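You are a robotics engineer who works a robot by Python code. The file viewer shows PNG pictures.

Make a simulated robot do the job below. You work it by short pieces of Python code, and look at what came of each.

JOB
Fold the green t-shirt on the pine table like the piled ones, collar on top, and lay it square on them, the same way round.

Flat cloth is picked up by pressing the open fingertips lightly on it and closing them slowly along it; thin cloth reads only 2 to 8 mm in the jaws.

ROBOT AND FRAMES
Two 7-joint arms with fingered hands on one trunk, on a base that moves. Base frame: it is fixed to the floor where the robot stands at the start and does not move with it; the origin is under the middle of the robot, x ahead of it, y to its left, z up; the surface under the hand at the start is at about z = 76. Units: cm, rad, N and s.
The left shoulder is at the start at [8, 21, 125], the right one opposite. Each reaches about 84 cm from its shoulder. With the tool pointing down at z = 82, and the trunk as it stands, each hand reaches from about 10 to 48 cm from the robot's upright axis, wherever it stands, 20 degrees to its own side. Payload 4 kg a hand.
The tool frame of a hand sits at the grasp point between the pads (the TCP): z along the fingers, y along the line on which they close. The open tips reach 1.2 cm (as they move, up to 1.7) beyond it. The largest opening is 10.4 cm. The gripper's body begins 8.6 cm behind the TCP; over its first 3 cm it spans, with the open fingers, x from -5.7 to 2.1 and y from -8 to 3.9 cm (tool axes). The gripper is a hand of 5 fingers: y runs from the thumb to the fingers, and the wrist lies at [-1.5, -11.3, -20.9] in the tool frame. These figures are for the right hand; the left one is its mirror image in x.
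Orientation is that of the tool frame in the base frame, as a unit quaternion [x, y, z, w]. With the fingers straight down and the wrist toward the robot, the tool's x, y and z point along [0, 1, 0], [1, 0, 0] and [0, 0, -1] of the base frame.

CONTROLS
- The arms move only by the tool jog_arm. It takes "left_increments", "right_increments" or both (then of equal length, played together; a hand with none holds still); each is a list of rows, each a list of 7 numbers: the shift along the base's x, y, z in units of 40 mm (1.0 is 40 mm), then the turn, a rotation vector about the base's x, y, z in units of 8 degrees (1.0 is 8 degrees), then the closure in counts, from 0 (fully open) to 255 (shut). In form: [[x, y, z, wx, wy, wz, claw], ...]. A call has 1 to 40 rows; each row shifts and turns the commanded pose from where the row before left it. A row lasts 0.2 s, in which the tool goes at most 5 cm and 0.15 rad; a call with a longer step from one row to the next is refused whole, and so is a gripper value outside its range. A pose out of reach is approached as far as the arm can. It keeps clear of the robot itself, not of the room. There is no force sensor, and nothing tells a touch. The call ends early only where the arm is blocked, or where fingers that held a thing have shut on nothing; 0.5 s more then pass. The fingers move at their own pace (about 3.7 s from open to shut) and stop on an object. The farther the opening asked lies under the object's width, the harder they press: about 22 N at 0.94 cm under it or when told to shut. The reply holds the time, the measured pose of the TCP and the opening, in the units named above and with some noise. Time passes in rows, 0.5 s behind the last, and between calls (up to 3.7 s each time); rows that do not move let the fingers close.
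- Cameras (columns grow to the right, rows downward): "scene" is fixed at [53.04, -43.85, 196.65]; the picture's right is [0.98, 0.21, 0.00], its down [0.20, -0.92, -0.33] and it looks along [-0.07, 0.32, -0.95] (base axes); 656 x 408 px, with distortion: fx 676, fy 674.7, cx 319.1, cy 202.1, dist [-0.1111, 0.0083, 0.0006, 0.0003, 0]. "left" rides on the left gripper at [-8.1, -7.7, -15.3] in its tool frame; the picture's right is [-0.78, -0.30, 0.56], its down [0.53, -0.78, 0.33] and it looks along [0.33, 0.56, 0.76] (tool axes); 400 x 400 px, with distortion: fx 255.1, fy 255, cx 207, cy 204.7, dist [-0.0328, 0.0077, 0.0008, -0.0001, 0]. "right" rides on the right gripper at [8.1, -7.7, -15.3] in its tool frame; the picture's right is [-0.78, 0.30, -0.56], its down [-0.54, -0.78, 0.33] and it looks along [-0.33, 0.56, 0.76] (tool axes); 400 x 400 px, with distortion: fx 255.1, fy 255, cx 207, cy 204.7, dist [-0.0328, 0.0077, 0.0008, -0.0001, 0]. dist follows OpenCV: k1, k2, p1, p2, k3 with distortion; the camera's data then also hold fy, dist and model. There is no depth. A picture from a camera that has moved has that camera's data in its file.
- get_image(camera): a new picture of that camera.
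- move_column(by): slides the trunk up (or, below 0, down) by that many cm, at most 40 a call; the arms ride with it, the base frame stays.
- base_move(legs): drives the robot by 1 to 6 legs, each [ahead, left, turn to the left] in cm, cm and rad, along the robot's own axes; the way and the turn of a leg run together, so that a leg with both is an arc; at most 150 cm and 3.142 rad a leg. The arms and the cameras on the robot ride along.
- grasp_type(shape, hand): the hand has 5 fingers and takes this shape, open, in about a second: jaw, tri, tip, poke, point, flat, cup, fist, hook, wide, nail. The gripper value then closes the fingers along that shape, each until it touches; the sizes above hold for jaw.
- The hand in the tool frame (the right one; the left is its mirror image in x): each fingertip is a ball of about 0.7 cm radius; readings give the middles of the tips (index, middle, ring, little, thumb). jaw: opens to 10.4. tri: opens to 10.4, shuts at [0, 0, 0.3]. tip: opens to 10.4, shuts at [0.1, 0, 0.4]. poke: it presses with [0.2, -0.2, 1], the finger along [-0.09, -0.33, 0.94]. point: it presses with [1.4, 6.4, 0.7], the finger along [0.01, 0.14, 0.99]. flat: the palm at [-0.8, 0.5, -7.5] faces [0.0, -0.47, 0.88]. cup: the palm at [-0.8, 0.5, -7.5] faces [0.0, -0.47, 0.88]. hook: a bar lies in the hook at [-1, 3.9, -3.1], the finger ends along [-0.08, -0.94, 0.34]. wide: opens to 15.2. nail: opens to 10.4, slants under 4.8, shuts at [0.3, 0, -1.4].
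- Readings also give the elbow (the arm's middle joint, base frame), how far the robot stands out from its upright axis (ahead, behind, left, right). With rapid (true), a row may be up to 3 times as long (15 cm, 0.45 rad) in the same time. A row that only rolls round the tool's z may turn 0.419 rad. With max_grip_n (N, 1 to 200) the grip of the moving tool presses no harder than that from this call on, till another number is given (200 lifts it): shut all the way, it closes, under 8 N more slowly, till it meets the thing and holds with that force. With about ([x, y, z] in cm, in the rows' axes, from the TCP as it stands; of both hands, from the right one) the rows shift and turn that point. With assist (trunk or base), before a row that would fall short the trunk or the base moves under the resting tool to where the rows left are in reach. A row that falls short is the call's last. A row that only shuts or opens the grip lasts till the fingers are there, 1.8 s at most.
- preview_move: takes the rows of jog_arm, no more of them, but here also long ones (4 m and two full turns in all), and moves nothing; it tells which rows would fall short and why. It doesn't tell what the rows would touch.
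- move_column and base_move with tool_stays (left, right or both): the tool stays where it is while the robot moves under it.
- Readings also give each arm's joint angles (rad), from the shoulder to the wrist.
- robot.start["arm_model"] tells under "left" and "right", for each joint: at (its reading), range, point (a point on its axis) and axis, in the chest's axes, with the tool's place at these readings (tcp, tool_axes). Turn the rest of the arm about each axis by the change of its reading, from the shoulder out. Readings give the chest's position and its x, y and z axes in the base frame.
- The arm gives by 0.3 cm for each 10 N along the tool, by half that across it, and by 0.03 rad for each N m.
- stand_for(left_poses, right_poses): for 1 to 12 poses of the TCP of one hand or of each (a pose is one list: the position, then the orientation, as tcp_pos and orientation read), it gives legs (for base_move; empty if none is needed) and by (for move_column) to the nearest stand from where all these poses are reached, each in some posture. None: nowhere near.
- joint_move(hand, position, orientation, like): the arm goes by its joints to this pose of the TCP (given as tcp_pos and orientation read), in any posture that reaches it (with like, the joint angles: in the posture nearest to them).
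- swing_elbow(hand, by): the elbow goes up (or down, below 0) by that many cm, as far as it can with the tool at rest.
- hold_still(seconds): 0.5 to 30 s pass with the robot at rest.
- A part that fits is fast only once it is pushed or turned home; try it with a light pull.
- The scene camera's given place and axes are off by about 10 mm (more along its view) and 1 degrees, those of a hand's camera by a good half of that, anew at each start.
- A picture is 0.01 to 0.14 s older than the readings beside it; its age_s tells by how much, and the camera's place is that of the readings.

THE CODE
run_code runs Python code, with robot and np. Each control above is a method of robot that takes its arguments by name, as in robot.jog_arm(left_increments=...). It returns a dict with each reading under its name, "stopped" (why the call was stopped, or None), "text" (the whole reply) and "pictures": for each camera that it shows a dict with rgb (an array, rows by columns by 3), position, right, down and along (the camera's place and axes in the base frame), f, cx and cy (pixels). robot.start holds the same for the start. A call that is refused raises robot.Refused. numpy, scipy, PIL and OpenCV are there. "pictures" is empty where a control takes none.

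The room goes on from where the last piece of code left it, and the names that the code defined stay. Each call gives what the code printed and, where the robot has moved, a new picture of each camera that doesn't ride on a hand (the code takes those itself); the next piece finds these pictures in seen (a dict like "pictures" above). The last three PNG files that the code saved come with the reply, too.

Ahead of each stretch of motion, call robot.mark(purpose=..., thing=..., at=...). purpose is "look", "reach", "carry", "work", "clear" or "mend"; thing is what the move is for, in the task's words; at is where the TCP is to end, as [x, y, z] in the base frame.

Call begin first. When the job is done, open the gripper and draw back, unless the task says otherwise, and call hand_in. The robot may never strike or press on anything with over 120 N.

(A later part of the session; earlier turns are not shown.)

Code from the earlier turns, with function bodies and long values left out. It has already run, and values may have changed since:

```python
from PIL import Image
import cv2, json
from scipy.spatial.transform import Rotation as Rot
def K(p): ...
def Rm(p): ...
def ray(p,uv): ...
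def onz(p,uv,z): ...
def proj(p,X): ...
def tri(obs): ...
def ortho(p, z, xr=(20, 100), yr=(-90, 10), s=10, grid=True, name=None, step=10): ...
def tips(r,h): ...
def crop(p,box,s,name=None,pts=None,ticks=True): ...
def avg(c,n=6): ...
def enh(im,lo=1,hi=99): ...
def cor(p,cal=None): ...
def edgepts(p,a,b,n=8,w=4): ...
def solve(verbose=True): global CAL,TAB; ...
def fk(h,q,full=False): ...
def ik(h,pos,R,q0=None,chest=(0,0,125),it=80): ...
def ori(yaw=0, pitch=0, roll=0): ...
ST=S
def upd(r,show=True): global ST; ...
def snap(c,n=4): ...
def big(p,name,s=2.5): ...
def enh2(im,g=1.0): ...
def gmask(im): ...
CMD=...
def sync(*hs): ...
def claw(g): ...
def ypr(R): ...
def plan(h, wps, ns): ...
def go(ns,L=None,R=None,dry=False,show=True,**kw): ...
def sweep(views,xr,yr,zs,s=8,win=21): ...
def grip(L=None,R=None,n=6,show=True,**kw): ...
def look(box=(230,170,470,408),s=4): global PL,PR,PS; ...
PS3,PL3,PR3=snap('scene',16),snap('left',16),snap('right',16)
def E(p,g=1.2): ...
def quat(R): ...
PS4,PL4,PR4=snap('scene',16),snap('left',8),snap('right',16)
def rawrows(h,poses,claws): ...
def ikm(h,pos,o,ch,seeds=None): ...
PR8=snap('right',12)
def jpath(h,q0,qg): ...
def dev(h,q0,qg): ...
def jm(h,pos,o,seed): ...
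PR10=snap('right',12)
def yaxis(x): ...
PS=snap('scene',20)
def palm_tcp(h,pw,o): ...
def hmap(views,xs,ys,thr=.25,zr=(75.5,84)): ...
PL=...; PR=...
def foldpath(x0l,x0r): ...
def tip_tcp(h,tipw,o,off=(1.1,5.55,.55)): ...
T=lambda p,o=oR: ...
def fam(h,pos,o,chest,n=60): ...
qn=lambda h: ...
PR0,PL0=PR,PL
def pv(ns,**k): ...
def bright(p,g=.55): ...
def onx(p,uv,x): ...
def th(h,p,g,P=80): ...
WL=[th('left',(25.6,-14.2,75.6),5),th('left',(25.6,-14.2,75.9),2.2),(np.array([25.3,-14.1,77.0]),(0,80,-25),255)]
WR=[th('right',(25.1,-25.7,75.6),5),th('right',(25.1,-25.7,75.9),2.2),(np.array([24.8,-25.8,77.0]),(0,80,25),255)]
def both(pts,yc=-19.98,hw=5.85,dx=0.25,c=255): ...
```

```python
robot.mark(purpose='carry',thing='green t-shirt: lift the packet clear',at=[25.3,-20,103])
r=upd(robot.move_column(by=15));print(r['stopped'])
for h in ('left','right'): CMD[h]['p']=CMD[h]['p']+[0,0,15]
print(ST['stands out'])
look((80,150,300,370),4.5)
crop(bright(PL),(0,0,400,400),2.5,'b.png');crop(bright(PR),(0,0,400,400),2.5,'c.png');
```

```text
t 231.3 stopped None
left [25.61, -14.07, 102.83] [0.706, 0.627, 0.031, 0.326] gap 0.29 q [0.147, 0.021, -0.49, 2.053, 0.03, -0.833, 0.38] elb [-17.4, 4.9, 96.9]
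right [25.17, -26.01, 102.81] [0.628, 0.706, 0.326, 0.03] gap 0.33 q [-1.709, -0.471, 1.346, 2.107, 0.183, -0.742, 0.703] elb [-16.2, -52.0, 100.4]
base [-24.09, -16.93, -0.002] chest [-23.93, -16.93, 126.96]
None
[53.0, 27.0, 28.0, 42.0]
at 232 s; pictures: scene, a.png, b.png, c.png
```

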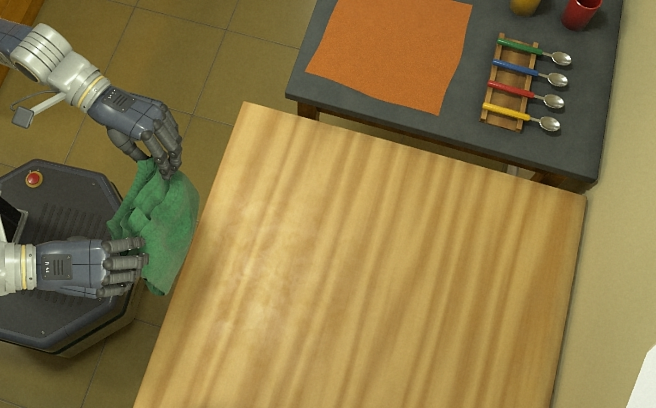

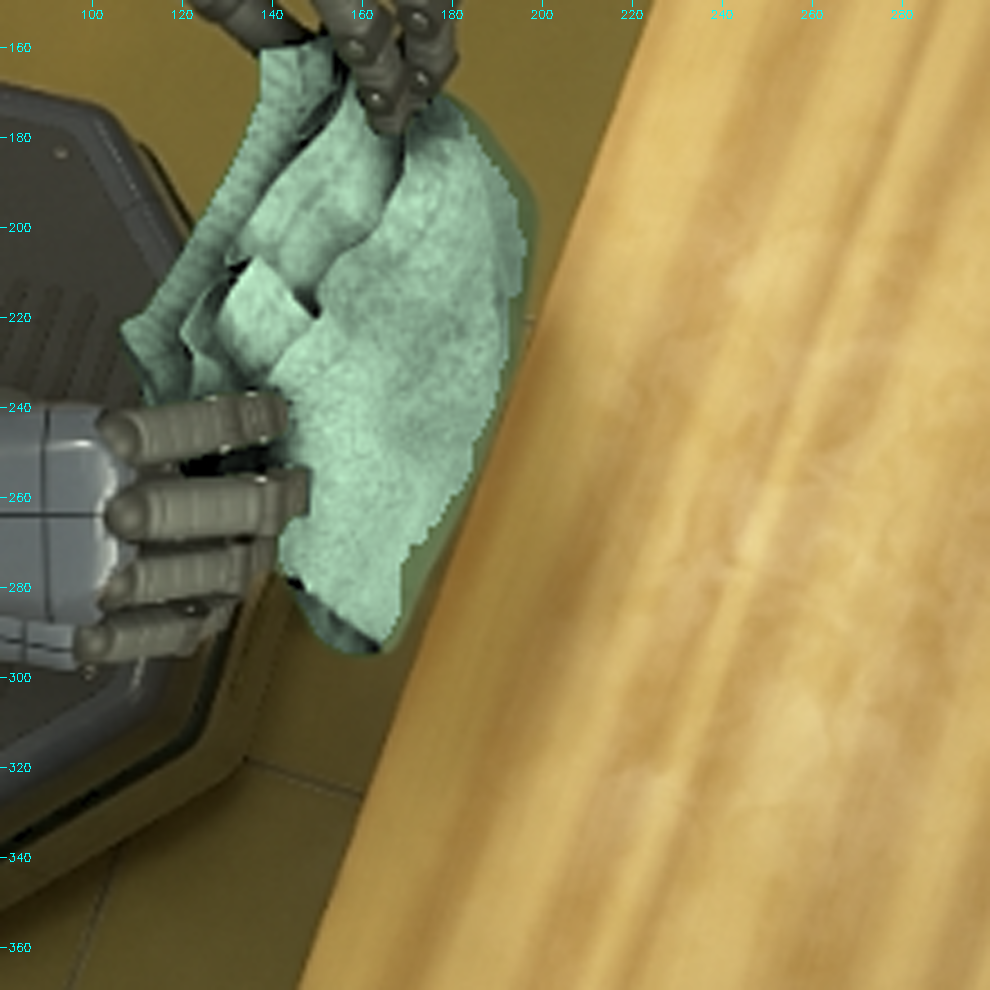

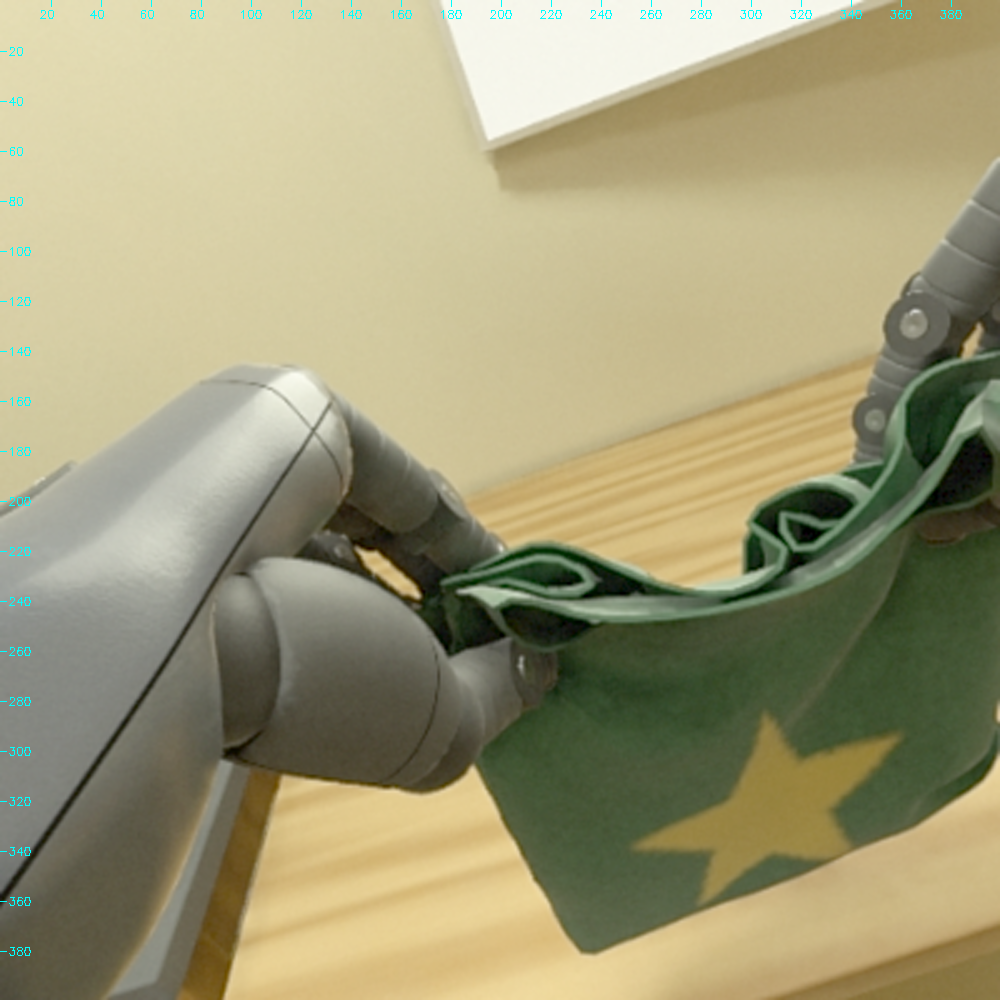

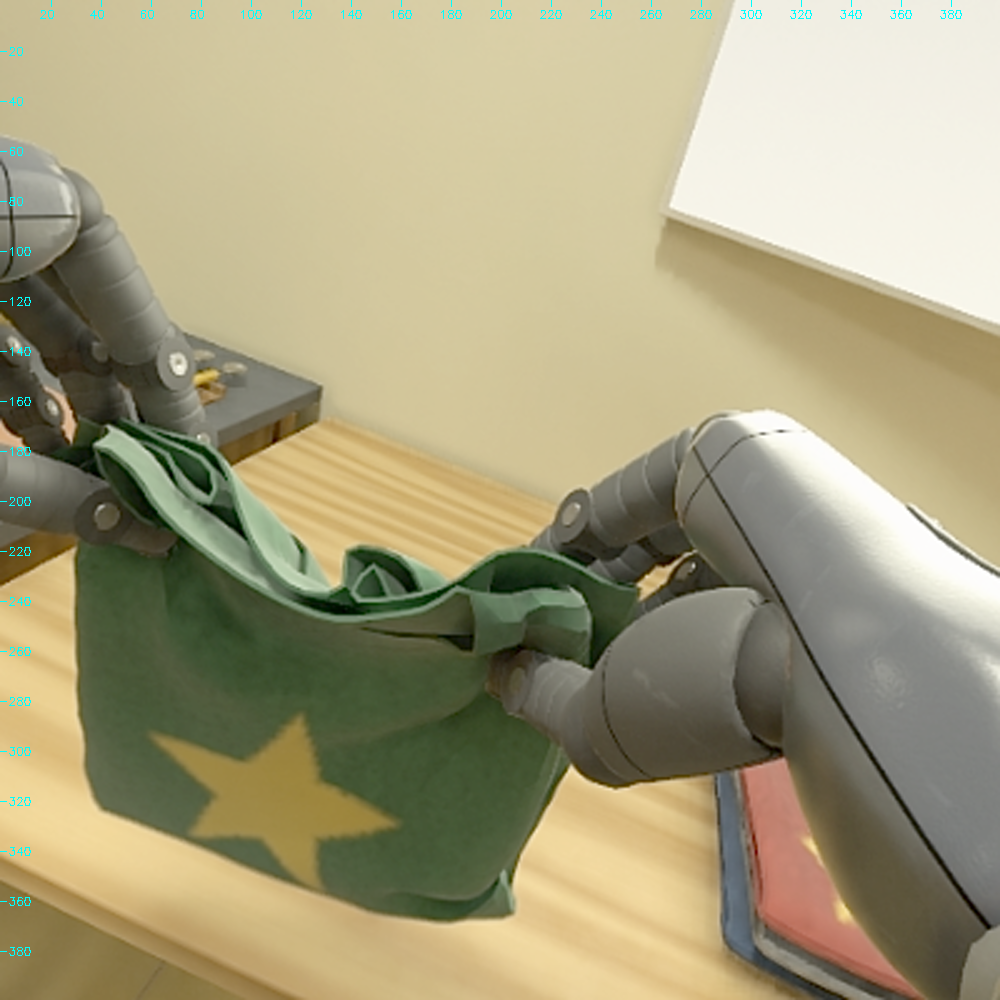

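```python
cl,cr,cs=cor(PL),cor(PR),cor(PS)
for nm,ob in [('L low',[(cl,(236,381)),(cr,(40,322))]),('star top',[(cl,(306,284)),(cr,(121,285))]),('star l',[(cl,(253,339)),(cr,(59,292))]),('star r',[(cl,(361,293)),(cr,(160,328))]),('star ll',[(cl,(280,362)),(cr,(75,335))]),('star lr',[(cl,(341,340)),(cr,(128,355))]),('R low',[(cr,(205,365)),(cs,(163,295))])]:
    X,e=tri(ob);print(nm,X.round(1),np.round(e,2))
def fakecam(h,pos,q,tmpl):
    s=1 if h=='right' else -1;R=Rot.from_quat(q).as_matrix();Rn=Rot.from_quat(ST[h+'_orientation']).as_matrix();pn=np.array(ST[h+'_tcp_pos'])
    d=dict(tmpl);d['position']=np.array(pos)+R@Rn.T@(np.array(tmpl['position'])-pn)
    for k in ('right','down','along'): d[k]=R@Rn.T@np.array(tmpl[k])
    return d
fc=cor(fakecam('left',(21.44,-11.56,85.01),[0.853,0.474,0.107,0.19],PL))
print('leg foot',onz(fc,(380,143),0),'grey',onz(fc,(392,146),0),onz(fc,(388,132),0),onz(fc,(388,132),25))
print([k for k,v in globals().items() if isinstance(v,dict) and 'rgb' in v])
```

```text
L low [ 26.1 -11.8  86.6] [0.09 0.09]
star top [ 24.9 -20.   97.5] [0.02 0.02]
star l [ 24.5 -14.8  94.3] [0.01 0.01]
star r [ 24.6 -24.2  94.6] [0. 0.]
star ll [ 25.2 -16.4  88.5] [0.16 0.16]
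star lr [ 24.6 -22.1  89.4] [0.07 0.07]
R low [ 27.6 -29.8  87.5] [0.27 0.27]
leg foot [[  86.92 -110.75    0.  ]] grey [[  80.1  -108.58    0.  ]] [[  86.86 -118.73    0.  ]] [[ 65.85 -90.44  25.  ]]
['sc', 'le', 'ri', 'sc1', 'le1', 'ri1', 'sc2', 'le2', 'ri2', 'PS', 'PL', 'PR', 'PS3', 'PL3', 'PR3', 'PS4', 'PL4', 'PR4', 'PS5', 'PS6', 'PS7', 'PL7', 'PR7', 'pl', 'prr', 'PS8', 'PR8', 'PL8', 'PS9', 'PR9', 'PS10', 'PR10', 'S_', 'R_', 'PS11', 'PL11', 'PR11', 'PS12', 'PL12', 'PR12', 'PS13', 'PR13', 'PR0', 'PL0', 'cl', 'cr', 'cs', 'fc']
at 232 s; pictures: none, as the robot has not moved
```

```python
names=['le','ri','le1','ri1','le2','ri2','PL3','PR3','PL4','PR4','PL7','PL8']
ims=[]
for n in names:
    p=globals()[n];im=np.ascontiguousarray(bright(p,.7)['rgb'])
    P=np.array([[x,y,0] for x in (-50,-25,0,25) for y in (-45,-60,-80)],float)
    d=P-np.array(p['position']);ok=d@np.array(p['along'])>0
    for (u,v),k in zip(proj(p,P),ok):
        if k and 0<=u<400 and 0<=v<400: cv2.circle(im,(int(u),int(v)),3,(255,0,0),-1)
    cv2.putText(im,n,(5,15),0,.5,(255,255,255),1);ims.append(im)
Image.fromarray(np.vstack([np.hstack(ims[i:i+4]) for i in (0,4,8)])).save('a.png')
```

```text
at 232 s; pictures: a.png
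```

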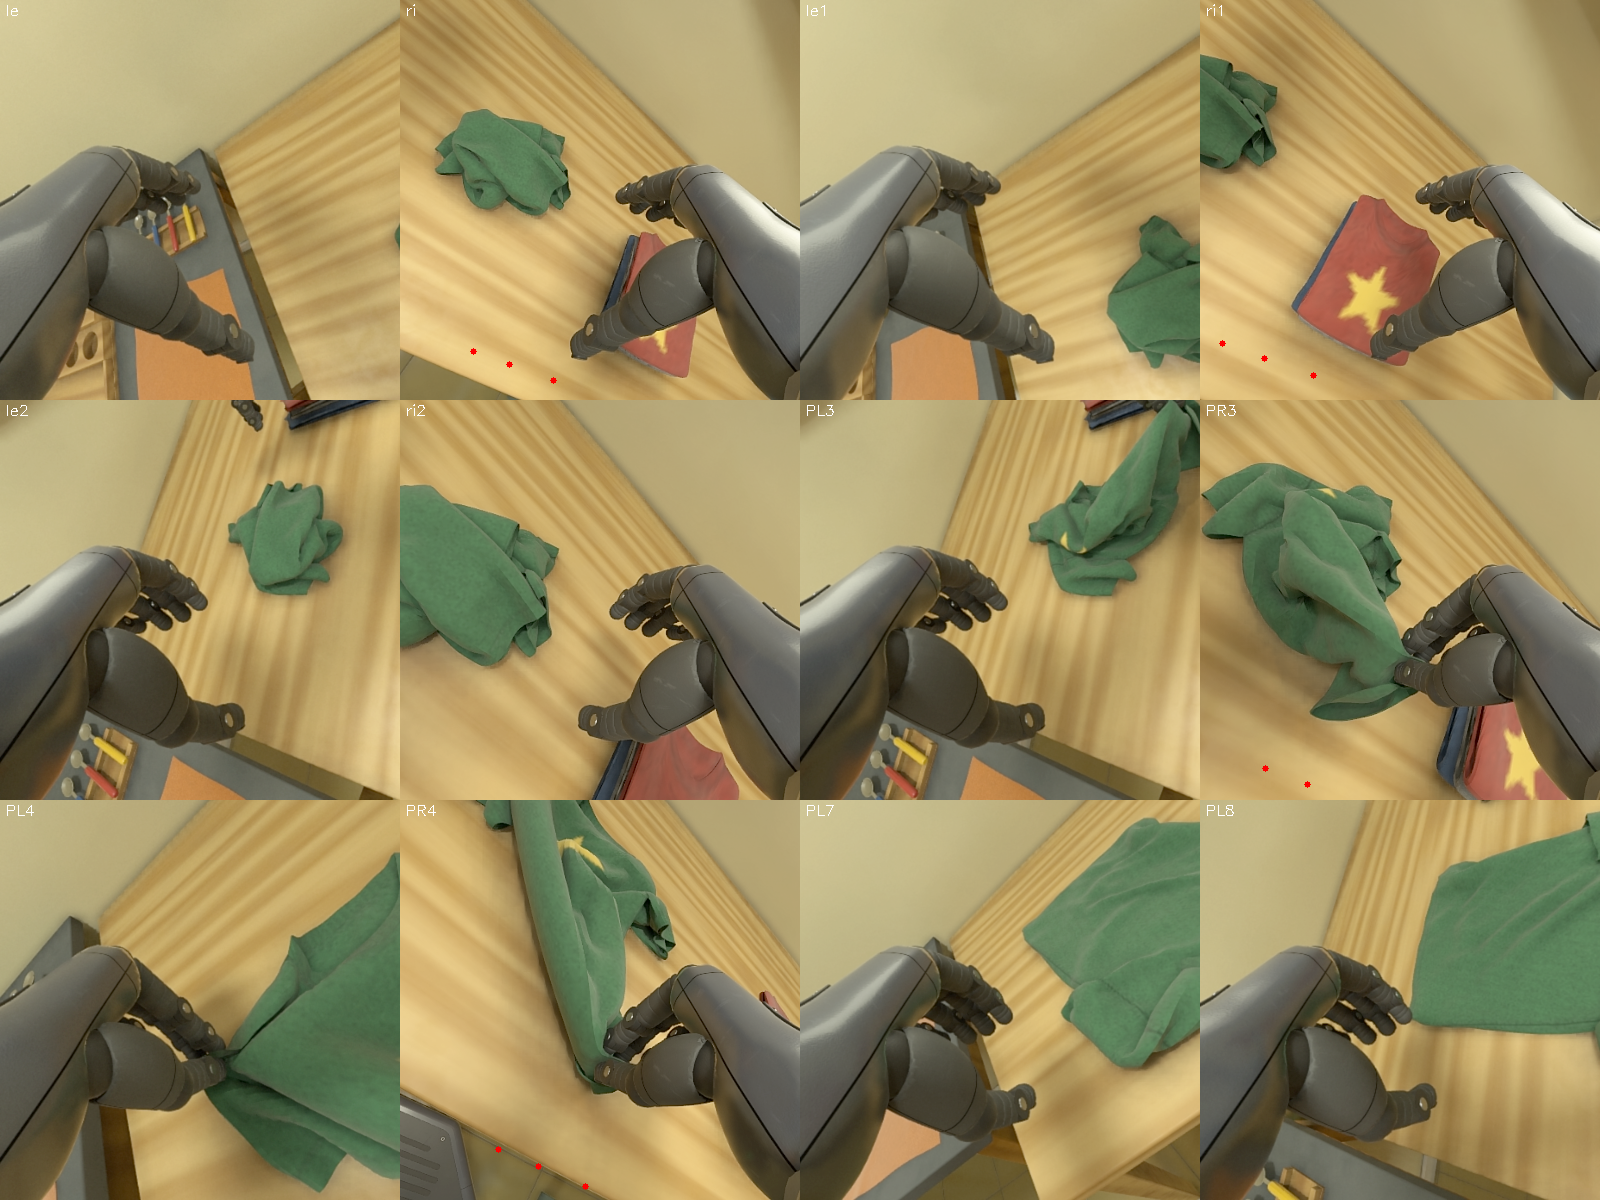

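```python
crop(bright(PR4,.7),(0,280,260,400),4,'a.png');crop(bright(PL0,.7),(180,0,400,110),4.5,'b.png')
print(PR4['position'],onz(cor(PR4),[(140,393),(160,398),(150,399)],0),onz(cor(PR4),[(140,393)],40))
print(PL0['position'],ray(cor(PL0),[(255,15),(275,5),(290,20)]))
for n in ['PR8','PR9','PR10','R_','PR11','PR12','PR13','PL11','PL12','prr','pl','PR7']:
    p=globals()[n];P=np.array([[10,-68,0.]]);print(n,np.round(p['position'],0),proj(p,P).round(0),(P[0]-p['position'])@np.array(p['along'])>0)
```

```text
[ 25.94 -19.92  95.45] [[ 19.43 -63.84   0.  ]
 [ 20.11 -71.49   0.  ]
 [ 18.89 -68.07   0.  ]] [[ 22.23 -45.27  40.  ]]
[25.56 -6.88 81.01] [[-0.09 -1.   -0.02]
 [-0.15 -0.99 -0.03]
 [-0.17 -0.98 -0.09]]
PR8 [ 15. -19.  93.] [[160. 383.]] True
PR9 [ 29. -23. 101.] [[ 71. 482.]] True
PR10 [ 27. -31.  98.] [[ 87. 435.]] True
R_ [ 27. -31.  98.] [[ 86. 439.]] True
PR11 [ 27. -14. 100.] [[-10000. -10000.]] True
PR12 [ 23. -40. 105.] [[-67. 434.]] True
PR13 [ 23. -40. 105.] [[-67. 433.]] True
PL11 [50. -8. 99.] [[478. 109.]] True
PL12 [ 45.  -7. 106.] [[502. 129.]] True
prr [ 16. -18.  83.] [[-10000. -10000.]] True
pl [ 50. -29.  97.] [[528. 164.]] True
PR7 [ 16. -19.  83.] [[-10000. -10000.]] True
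at 232 s; pictures: a.png, b.png
```

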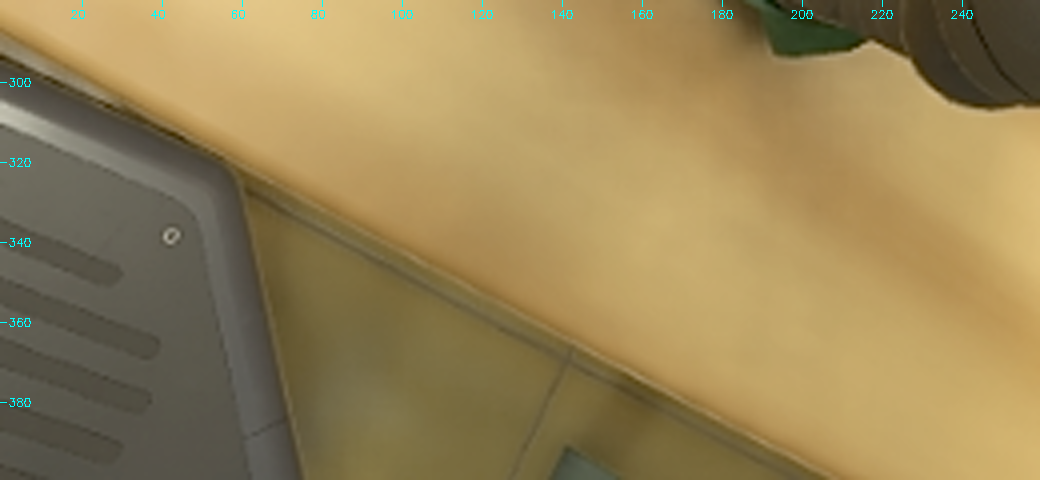

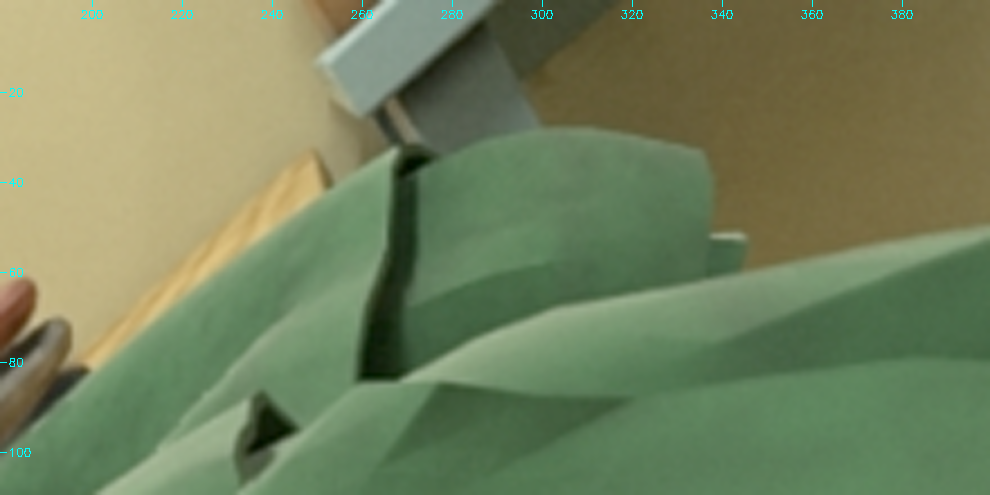

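```python
pics={k:v for k,v in globals().items() if isinstance(v,dict) and 'rgb' in v and k not in ('cl','cr','cs','fc','p')}
for k,v in robot.start['pictures'].items(): pics['start_'+k]=v
P=np.array([[20.5,-62,80],[19.5,-64,0],[19.5,-64,40],[0,-62,80],[10,-80,85],[15,-100,85]],float)
for n,p in pics.items():
    uv=proj(p,P);H,W=p['rgb'].shape[:2]
    ok=[(0<=u<W and 0<=v<H) for u,v in uv]
    if any(ok): print(n,np.round(p['position'],0),[(i,uv[i].round(0).tolist()) for i in range(len(P)) if ok[i]])
```

```text
ri [ 30. -23. 116.] [(1, [112.0, 384.0])]
ri1 [ 33. -40. 116.] [(1, [66.0, 379.0])]
PR4 [ 26. -20.  95.] [(1, [141.0, 389.0])]
PR8 [ 15. -19.  93.] [(1, [164.0, 349.0]), (2, [236.0, 376.0])]
PR10 [ 27. -31.  98.] [(1, [97.0, 393.0])]
R_ [ 27. -31.  98.] [(1, [96.0, 397.0])]
PL0 [26. -7. 81.] [(0, [258.0, 17.0]), (2, [352.0, 173.0])]
start_right [ 30. -23. 116.] [(1, [112.0, 384.0])]
at 232 s; pictures: none, as the robot has not moved
```

```python
crop(bright(PR8,.6),(0,200,400,400),3.5,'a.png');crop(bright(PL0,.7),(0,0,400,400),2.6,'b.png');crop(bright(PR10,.6),(0,250,300,400),4,'c.png');
```

```text
at 232 s; pictures: a.png, b.png, c.png
```

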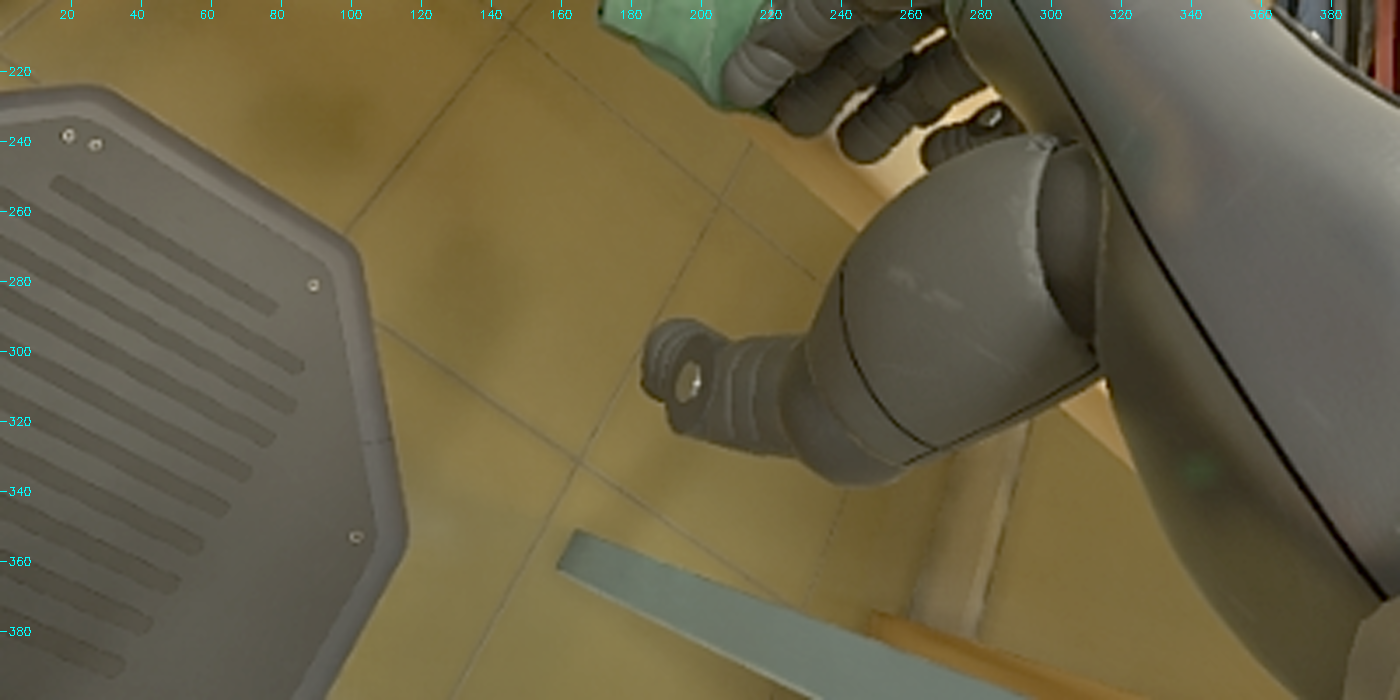

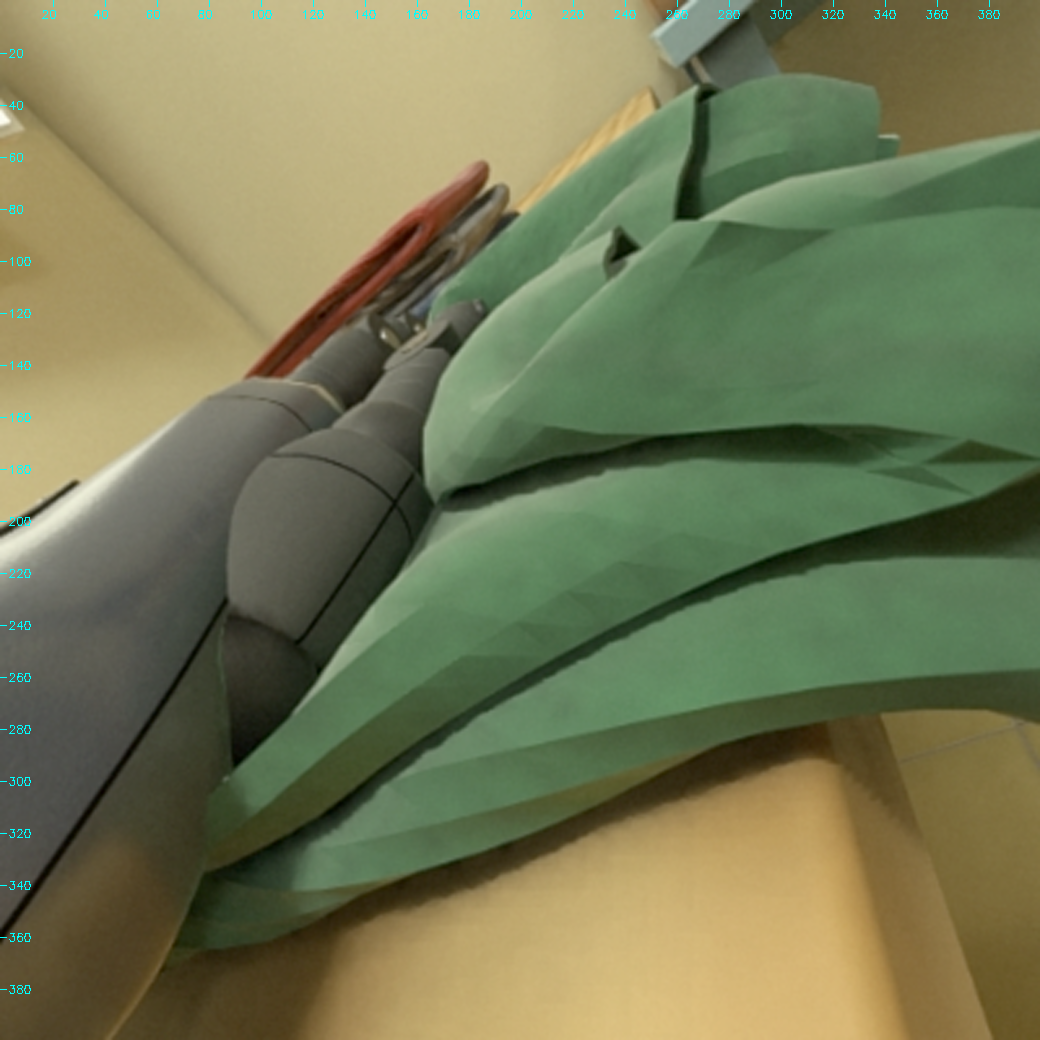

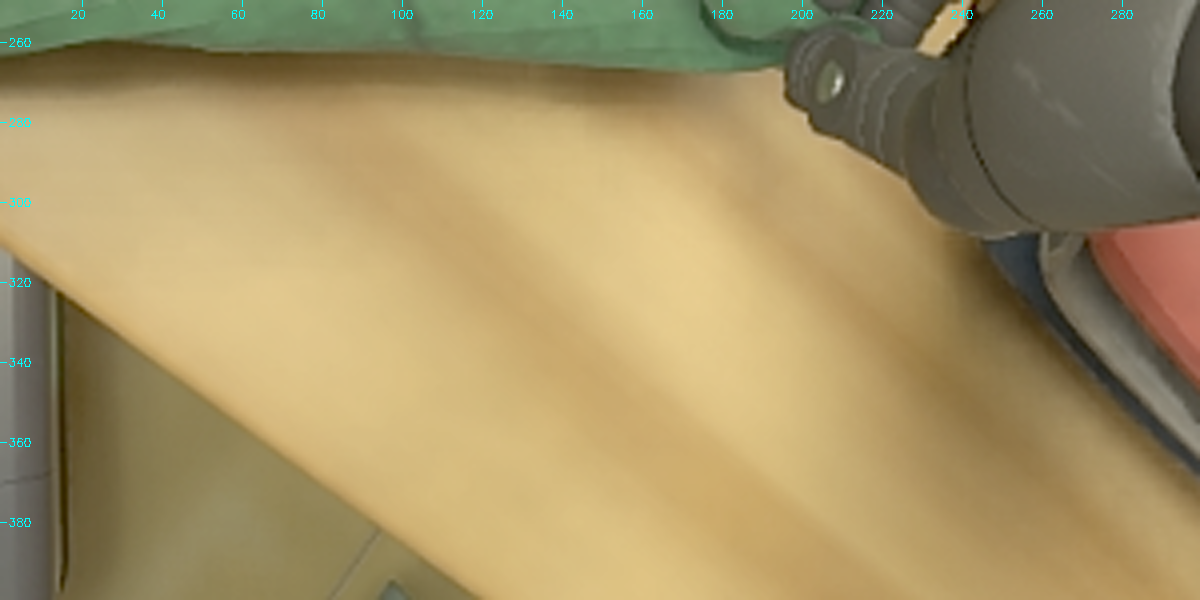

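```python
c8=cor(PR8);c0=cor(PL0)
print('foot',onz(c8,[(165,351),(158.5,362.5)],0).round(1),tri([(c8,(165,351)),(cor(PR4),(142,391.5)),(cor(PR10),(97.5,394.5))]))
def ony(p,uv,y):
    d=ray(p,uv);o=np.array(p['position'],float);return o+d*((y-o[1])/d[:,1])[:,None]
print('leg up',ony(c8,[(292,399),(234,399)],-64.5).round(1))
print('slab',ony(c0,[(250,14),(260,25),(269,0),(289,0),(270,19),(287,6),(299,27),(255,4)],-62).round(1))
print('pine foot',onz(c8,[(248,378)],0).round(1))
R=Rot.from_quat
def poses(h,pts,yc=-55.6,hw=5.95):
    s=1 if h=='right' else -1
    return [[x,yc-s*hw,z]+quat(ori(0,p,25*s)) for x,z,p in pts]
pts=[(38.5,101,5),(41,97,-8),(47,92,-22),(52.8,84,-35),(59,84.5,-18)]
try: print(robot.stand_for(left_poses=poses('left',pts),right_poses=poses('right',pts)))
except Exception as e: print(e)
```

```text
foot [[ 20.1 -64.2   0. ]
 [ 16.1 -63.8   0. ]] (array([ 20.11, -63.52,   1.39]), [np.float64(0.11589258028457315), np.float64(0.13245210091995244), np.float64(0.18075570598022217)])
leg up [[ 19.9 -64.5  55.4]
 [ 16.1 -64.5  40.6]]
slab [[ 22.1 -62.   80.2]
 [ 21.7 -62.   77.8]
 [ 18.6 -62.   79.8]
 [ 16.1 -62.   77.7]
 [ 19.9 -62.   77.4]
 [ 16.7 -62.   77.2]
 [ 16.6 -62.   73.3]
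 [ 20.7 -62.   80.8]]
pine foot [[  25.9 -103.9    0. ]]
{'stopped': None, 'text': 'legs: [[45.0, -15.0, 0.0]]\nby: 0.0', 'legs': [[45.0, -15.0, 0.0]], 'by': 0.0, 'pictures': {}}
at 232 s; pictures: scene
```

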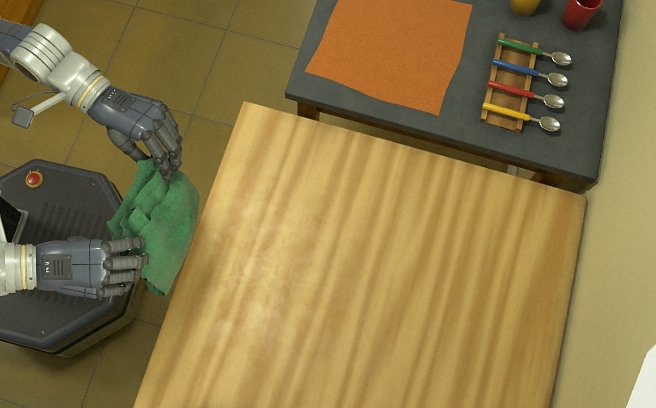

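```python
print('column',onz(cor(PS3),[(68,222)],30) if False else '')
bn=np.array(ST['robot x, y, heading']);print(bn,ST['trunk travel left (down, up)'])
def relW(pts,b,dz,yc=-55.6,hw=5.95,dx=.25,c=255):
    th_=b[2]-bn[2];Rz=Rot.from_euler('z',-th_).as_matrix();out={}
    for k,s in (('L',-1),('R',1)):
        W=[]
        for x,z,p in pts:
            v=Rz@np.array([x-s*dx-b[0],yc-s*hw-b[1],0])+[bn[0],bn[1],z-dz]
            W.append((v,(-np.degrees(th_),p,25*s),c))
        out[k]=W
    return out
pts=[(36,100,0),(36.5,97.3,-6),(46.5,93,-28),(52.4,84,-38),(59,84.5,-20)]
for b in [(4,-30,-.15),(8,-30,0),(8,-30,-.15),(8,-30,-.3),(12,-30,0),(12,-30,-.15),(4,-30,-.3),(0,-30,-.3)]:
    for dz in (0,6):
        t=pv([14,3,7,7,5],**relW(pts,b,dz));t=' | '.join(l for l in t.split('\n') if 'max step' not in l)
        print(b,dz,t.replace('(1 is at the shoulder)','').replace('with assist the robot looks for a place from which the rows are in reach','')[:520])
```

```text
column 
[-24.09 -16.93  -0.  ] [-64.5, 19.5]
(4, -30, -0.15) 0 every row is in reach
(4, -30, -0.15) 6 every row is in reach
(8, -30, 0) 0 right hand would fall short: row 29, 30, 31, 32 (row 29: joint 1 at its end ; short by 1.6 cm and 0.017 rad; another posture of the arm reaches the last pose; )
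(8, -30, 0) 6 every row is in reach
(8, -30, -0.15) 0 right hand would fall short: row 24, 25, 26, 27, 28, 29, 30, 31, 32 (row 24: joint 1 at its end ; short by 0.8 cm and 0.017 rad; another posture of the arm reaches the last pose; )
(8, -30, -0.15) 6 every row is in reach
(8, -30, -0.3) 0 every row is in reach
(8, -30, -0.3) 6 every row is in reach
(12, -30, 0) 0 right hand would fall short: row 32 (row 32: joint 1 at its end ; short by 0.8 cm and 0.017 rad; another posture of the arm reaches the last pose; )
(12, -30, 0) 6 right hand would fall short: row 31, 32 (row 31: joint 1 at its end ; short by 0.8 cm and 0.0 rad; another posture of the arm reaches the last pose; )
(12, -30, -0.15) 0 right hand would fall short: row 27, 28, 29, 30, 31, 32 (row 27: joint 1 at its end ; short by 2.0 cm and 0.035 rad; another posture of the arm reaches the last pose; )
(12, -30, -0.15) 6 every row is in reach
(4, -30, -0.3) 0 every row is in reach
(4, -30, -0.3) 6 every row is in reach
(0, -30, -0.3) 0 right hand would fall short: row 31, 32 (row 31: joint 4 at its end ; short by 0.5 cm and 0.0 rad; the last pose is in reach with the trunk moved by -5.0 cm; )
(0, -30, -0.3) 6 right hand would fall short: row 29, 30, 31, 32 (row 29: joint 4 at its end ; short by 0.3 cm and 0.0 rad; the last pose is in reach with the trunk moved by -10.0 cm; )
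at 232 s; pictures: scene
```

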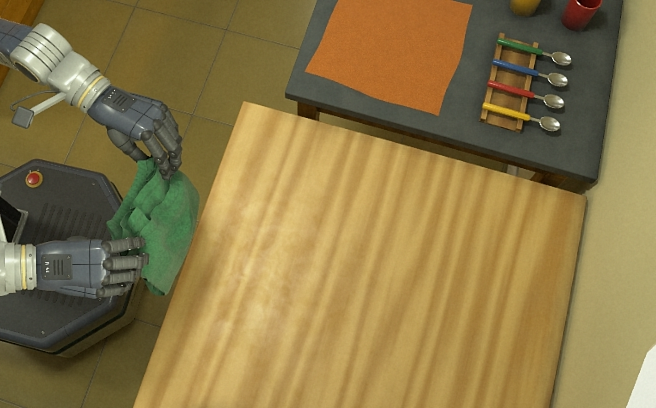

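```python
def movedcam(p,b):
    Rz=Rot.from_euler('z',b[2]-bn[2]).as_matrix();d=dict(p)
    d['position']=Rz@(np.array(p['position'])-[bn[0],bn[1],0])+[b[0],b[1],0]
    for k in ('right','down','along'): d[k]=Rz@np.array(p[k])
    return d
G=np.array([[x,y,80] for x in (20,10,0,-10) for y in (-63,-70,-78)],float)
ims=[]
for b in [(-24,-17,-.45),(-24,-17,-.6),(-24,-17,-.8),(-18,-17,-.7)]:
    for p in (PR,PL):
        q=movedcam(p,b);im=np.ascontiguousarray(bright(p,.7)['rgb'])
        for (u,v),g in zip(proj(q,G),G):
            if 0<=u<400 and 0<=v<400: cv2.circle(im,(int(u),int(v)),3,(255,0,0),-1);cv2.putText(im,f'{g[0]:.0f},{g[1]:.0f}',(int(u)-20,int(v)-4),0,.3,(0,0,255),1)
        cv2.putText(im,str(b),(5,15),0,.5,(255,255,255),1);ims.append(im)
Image.fromarray(np.vstack([np.hstack(ims[0::2]),np.hstack(ims[1::2])])).save('a.png')
for dz in (0,6,12):
  for b in [(4,-30,-.3)]:
    W=relW(pts,b,dz)['R'];q=qn('right');out=[]
    for v,o,c_ in W:
        q,e,el=ik('right',v,ori(*o),q,chest=ST['chest position'])
        out.append((Rot.from_euler('z',b[2]).as_matrix()@(el-[bn[0],bn[1],0])+[b[0],b[1],dz]).round(0))
    print(dz,out)
```

```text
0 [array([ -5., -77., 114.]), array([ -2., -78., 114.]), array([  2., -79., 114.]), array([  2., -79., 114.]), array([  2., -79., 115.])]
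6 [array([ -5., -77., 120.]), array([ -2., -78., 120.]), array([  2., -79., 120.]), array([  3., -70., 109.]), array([  3., -69., 108.])]
12 [array([ -4., -78., 127.]), array([ -1., -79., 126.]), array([  3., -65., 112.]), array([  3., -61., 110.]), array([  3., -60., 110.])]
at 232 s; pictures: a.png
```

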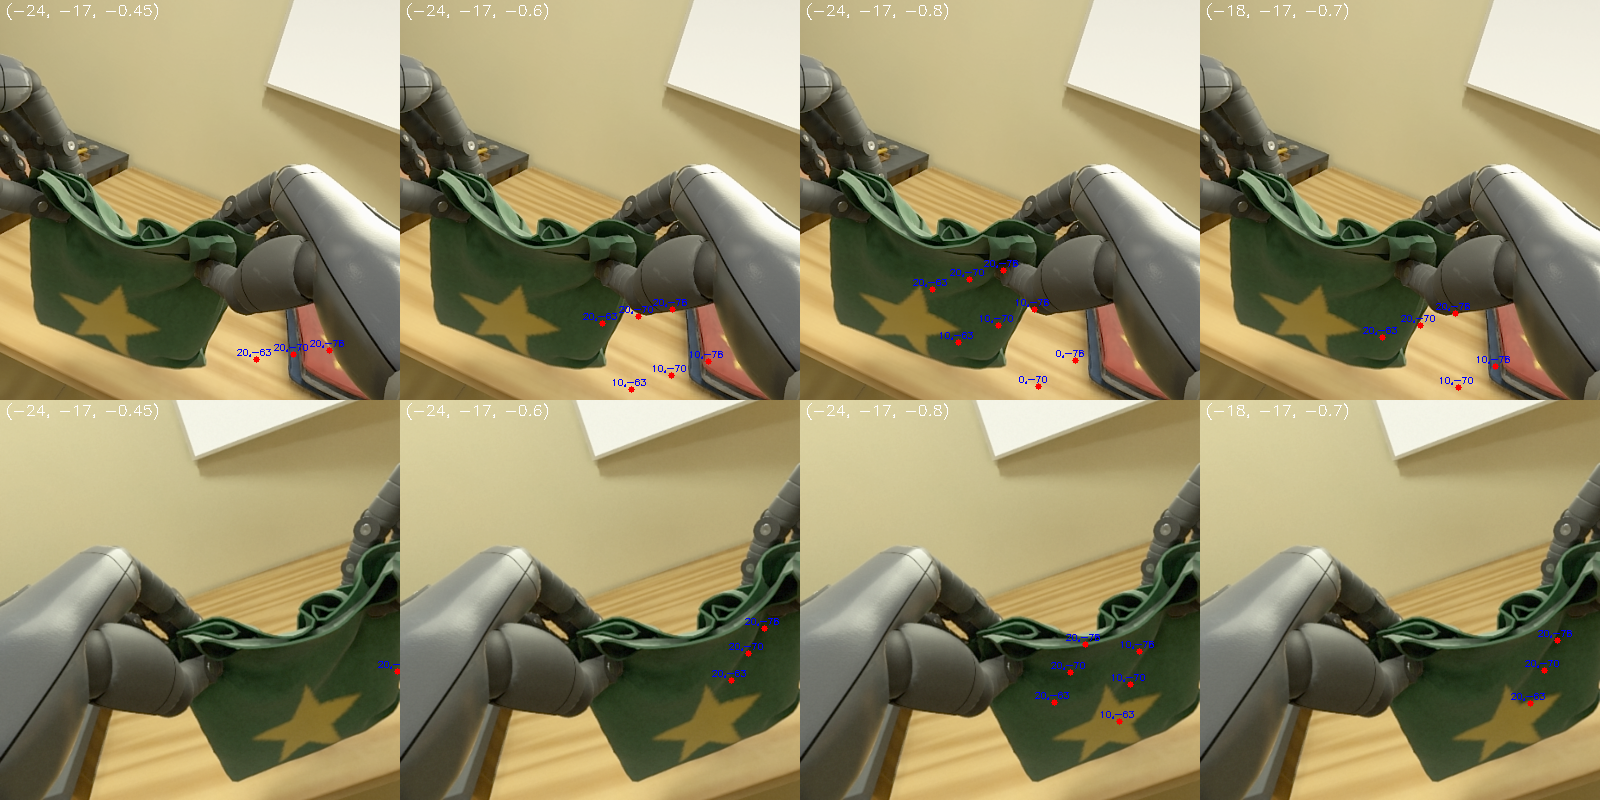

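```python
crop(bright(PL0,.8),(225,0,325,50),10,'a.png')
for b in [(6,-30,-.3),(8,-30,-.3),(8,-29,-.25),(10,-29,-.3),(8,-28,-.35)]:
    for dz in (8,12):
        t=pv([14,3,7,7,5],**relW(pts,b,dz));t=' | '.join(l for l in t.split('\n') if 'max step' not in l)
        print(b,dz,t.replace('(1 is at the shoulder)','').replace('with assist the robot looks for a place from which the rows are in reach','')[:420])
pS=seen['scene'];crop(bright(pS,.5),(0,140,200,380),4,'b.png');
```

```text
(6, -30, -0.3) 8 every row is in reach
(6, -30, -0.3) 12 right hand would fall short: row 31, 32 (row 31: joint 4 at its end ; short by 1.0 cm and 0.0 rad; the last pose is in reach with the trunk moved by -15.0 cm; )
(8, -30, -0.3) 8 every row is in reach
(8, -30, -0.3) 12 every row is in reach
(8, -29, -0.25) 8 every row is in reach
(8, -29, -0.25) 12 every row is in reach
(10, -29, -0.3) 8 every row is in reach
(10, -29, -0.3) 12 every row is in reach
(8, -28, -0.35) 8 every row is in reach
(8, -28, -0.35) 12 right hand would fall short: row 31, 32 (row 31: joint 4 at its end ; short by 1.0 cm and 0.0 rad; the last pose is in reach with the trunk moved by -15.0 cm; )
at 232 s; pictures: scene, a.png, b.png
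```

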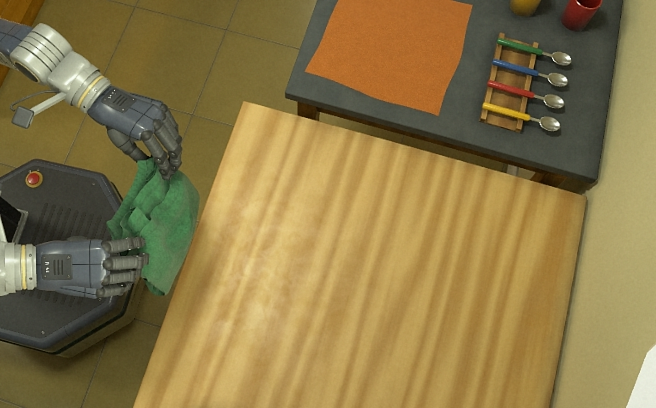

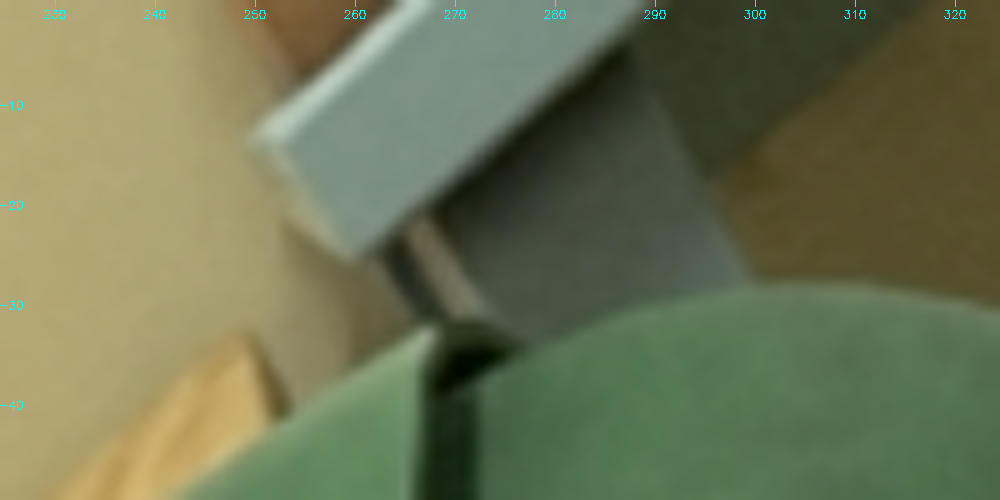

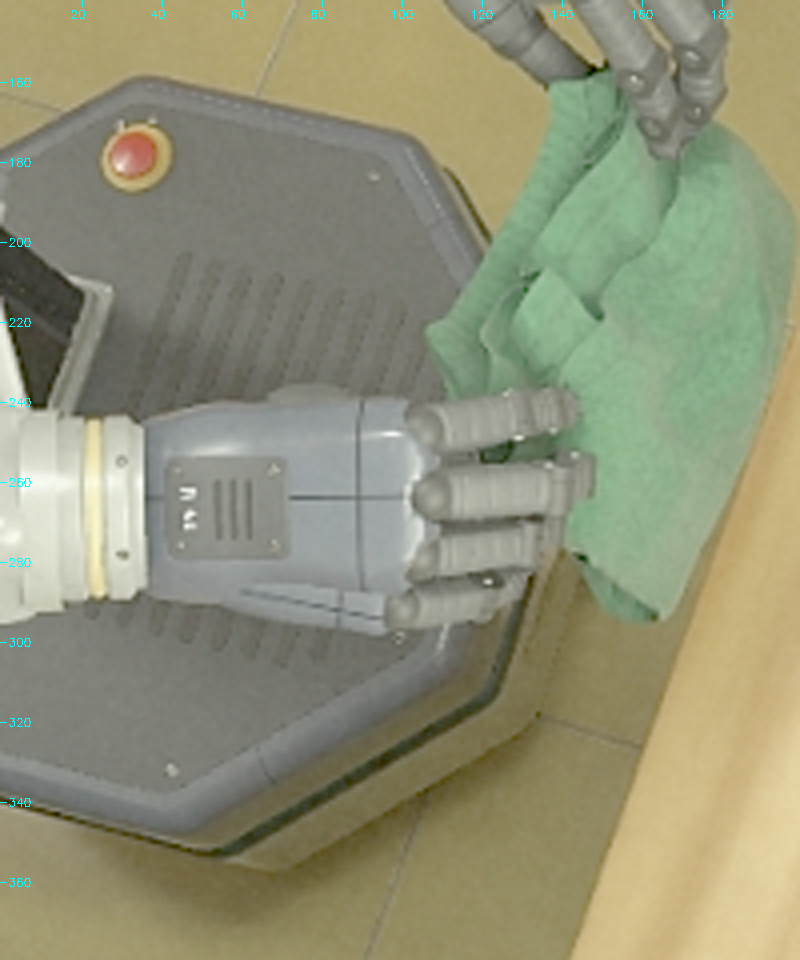

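```python
robot.mark(purpose='carry',thing='green t-shirt: take it to the pile',at=[36,-55.6,100])
r=upd(robot.move_column(by=10),False);print(r['stopped'])
r=upd(robot.base_move(legs=[[0,0,-0.55]]));print(r['stopped']);sync('left','right')
look()
crop(bright(PL,.8),(0,0,400,400),2.5,'b.png');crop(bright(PR,.8),(0,0,400,400),2.5,'c.png');
```

```text
None
t 235.5 stopped None
left [19.71, -40.48, 112.9] [0.85, 0.413, -0.058, 0.322] gap 0.29 q [0.112, 0.021, -0.457, 2.054, 0.026, -0.833, 0.382] elb [-7.0, -1.8, 107.0]
right [13.13, -50.41, 112.88] [0.795, 0.51, 0.307, 0.118] gap 0.33 q [-1.709, -0.475, 1.344, 2.108, 0.183, -0.74, 0.709] elb [-35.7, -51.1, 110.5]
base [-24.37, -16.97, -0.551] chest [-24.05, -17.09, 137.0]
None
at 236 s; pictures: scene, a.png, b.png, c.png
```

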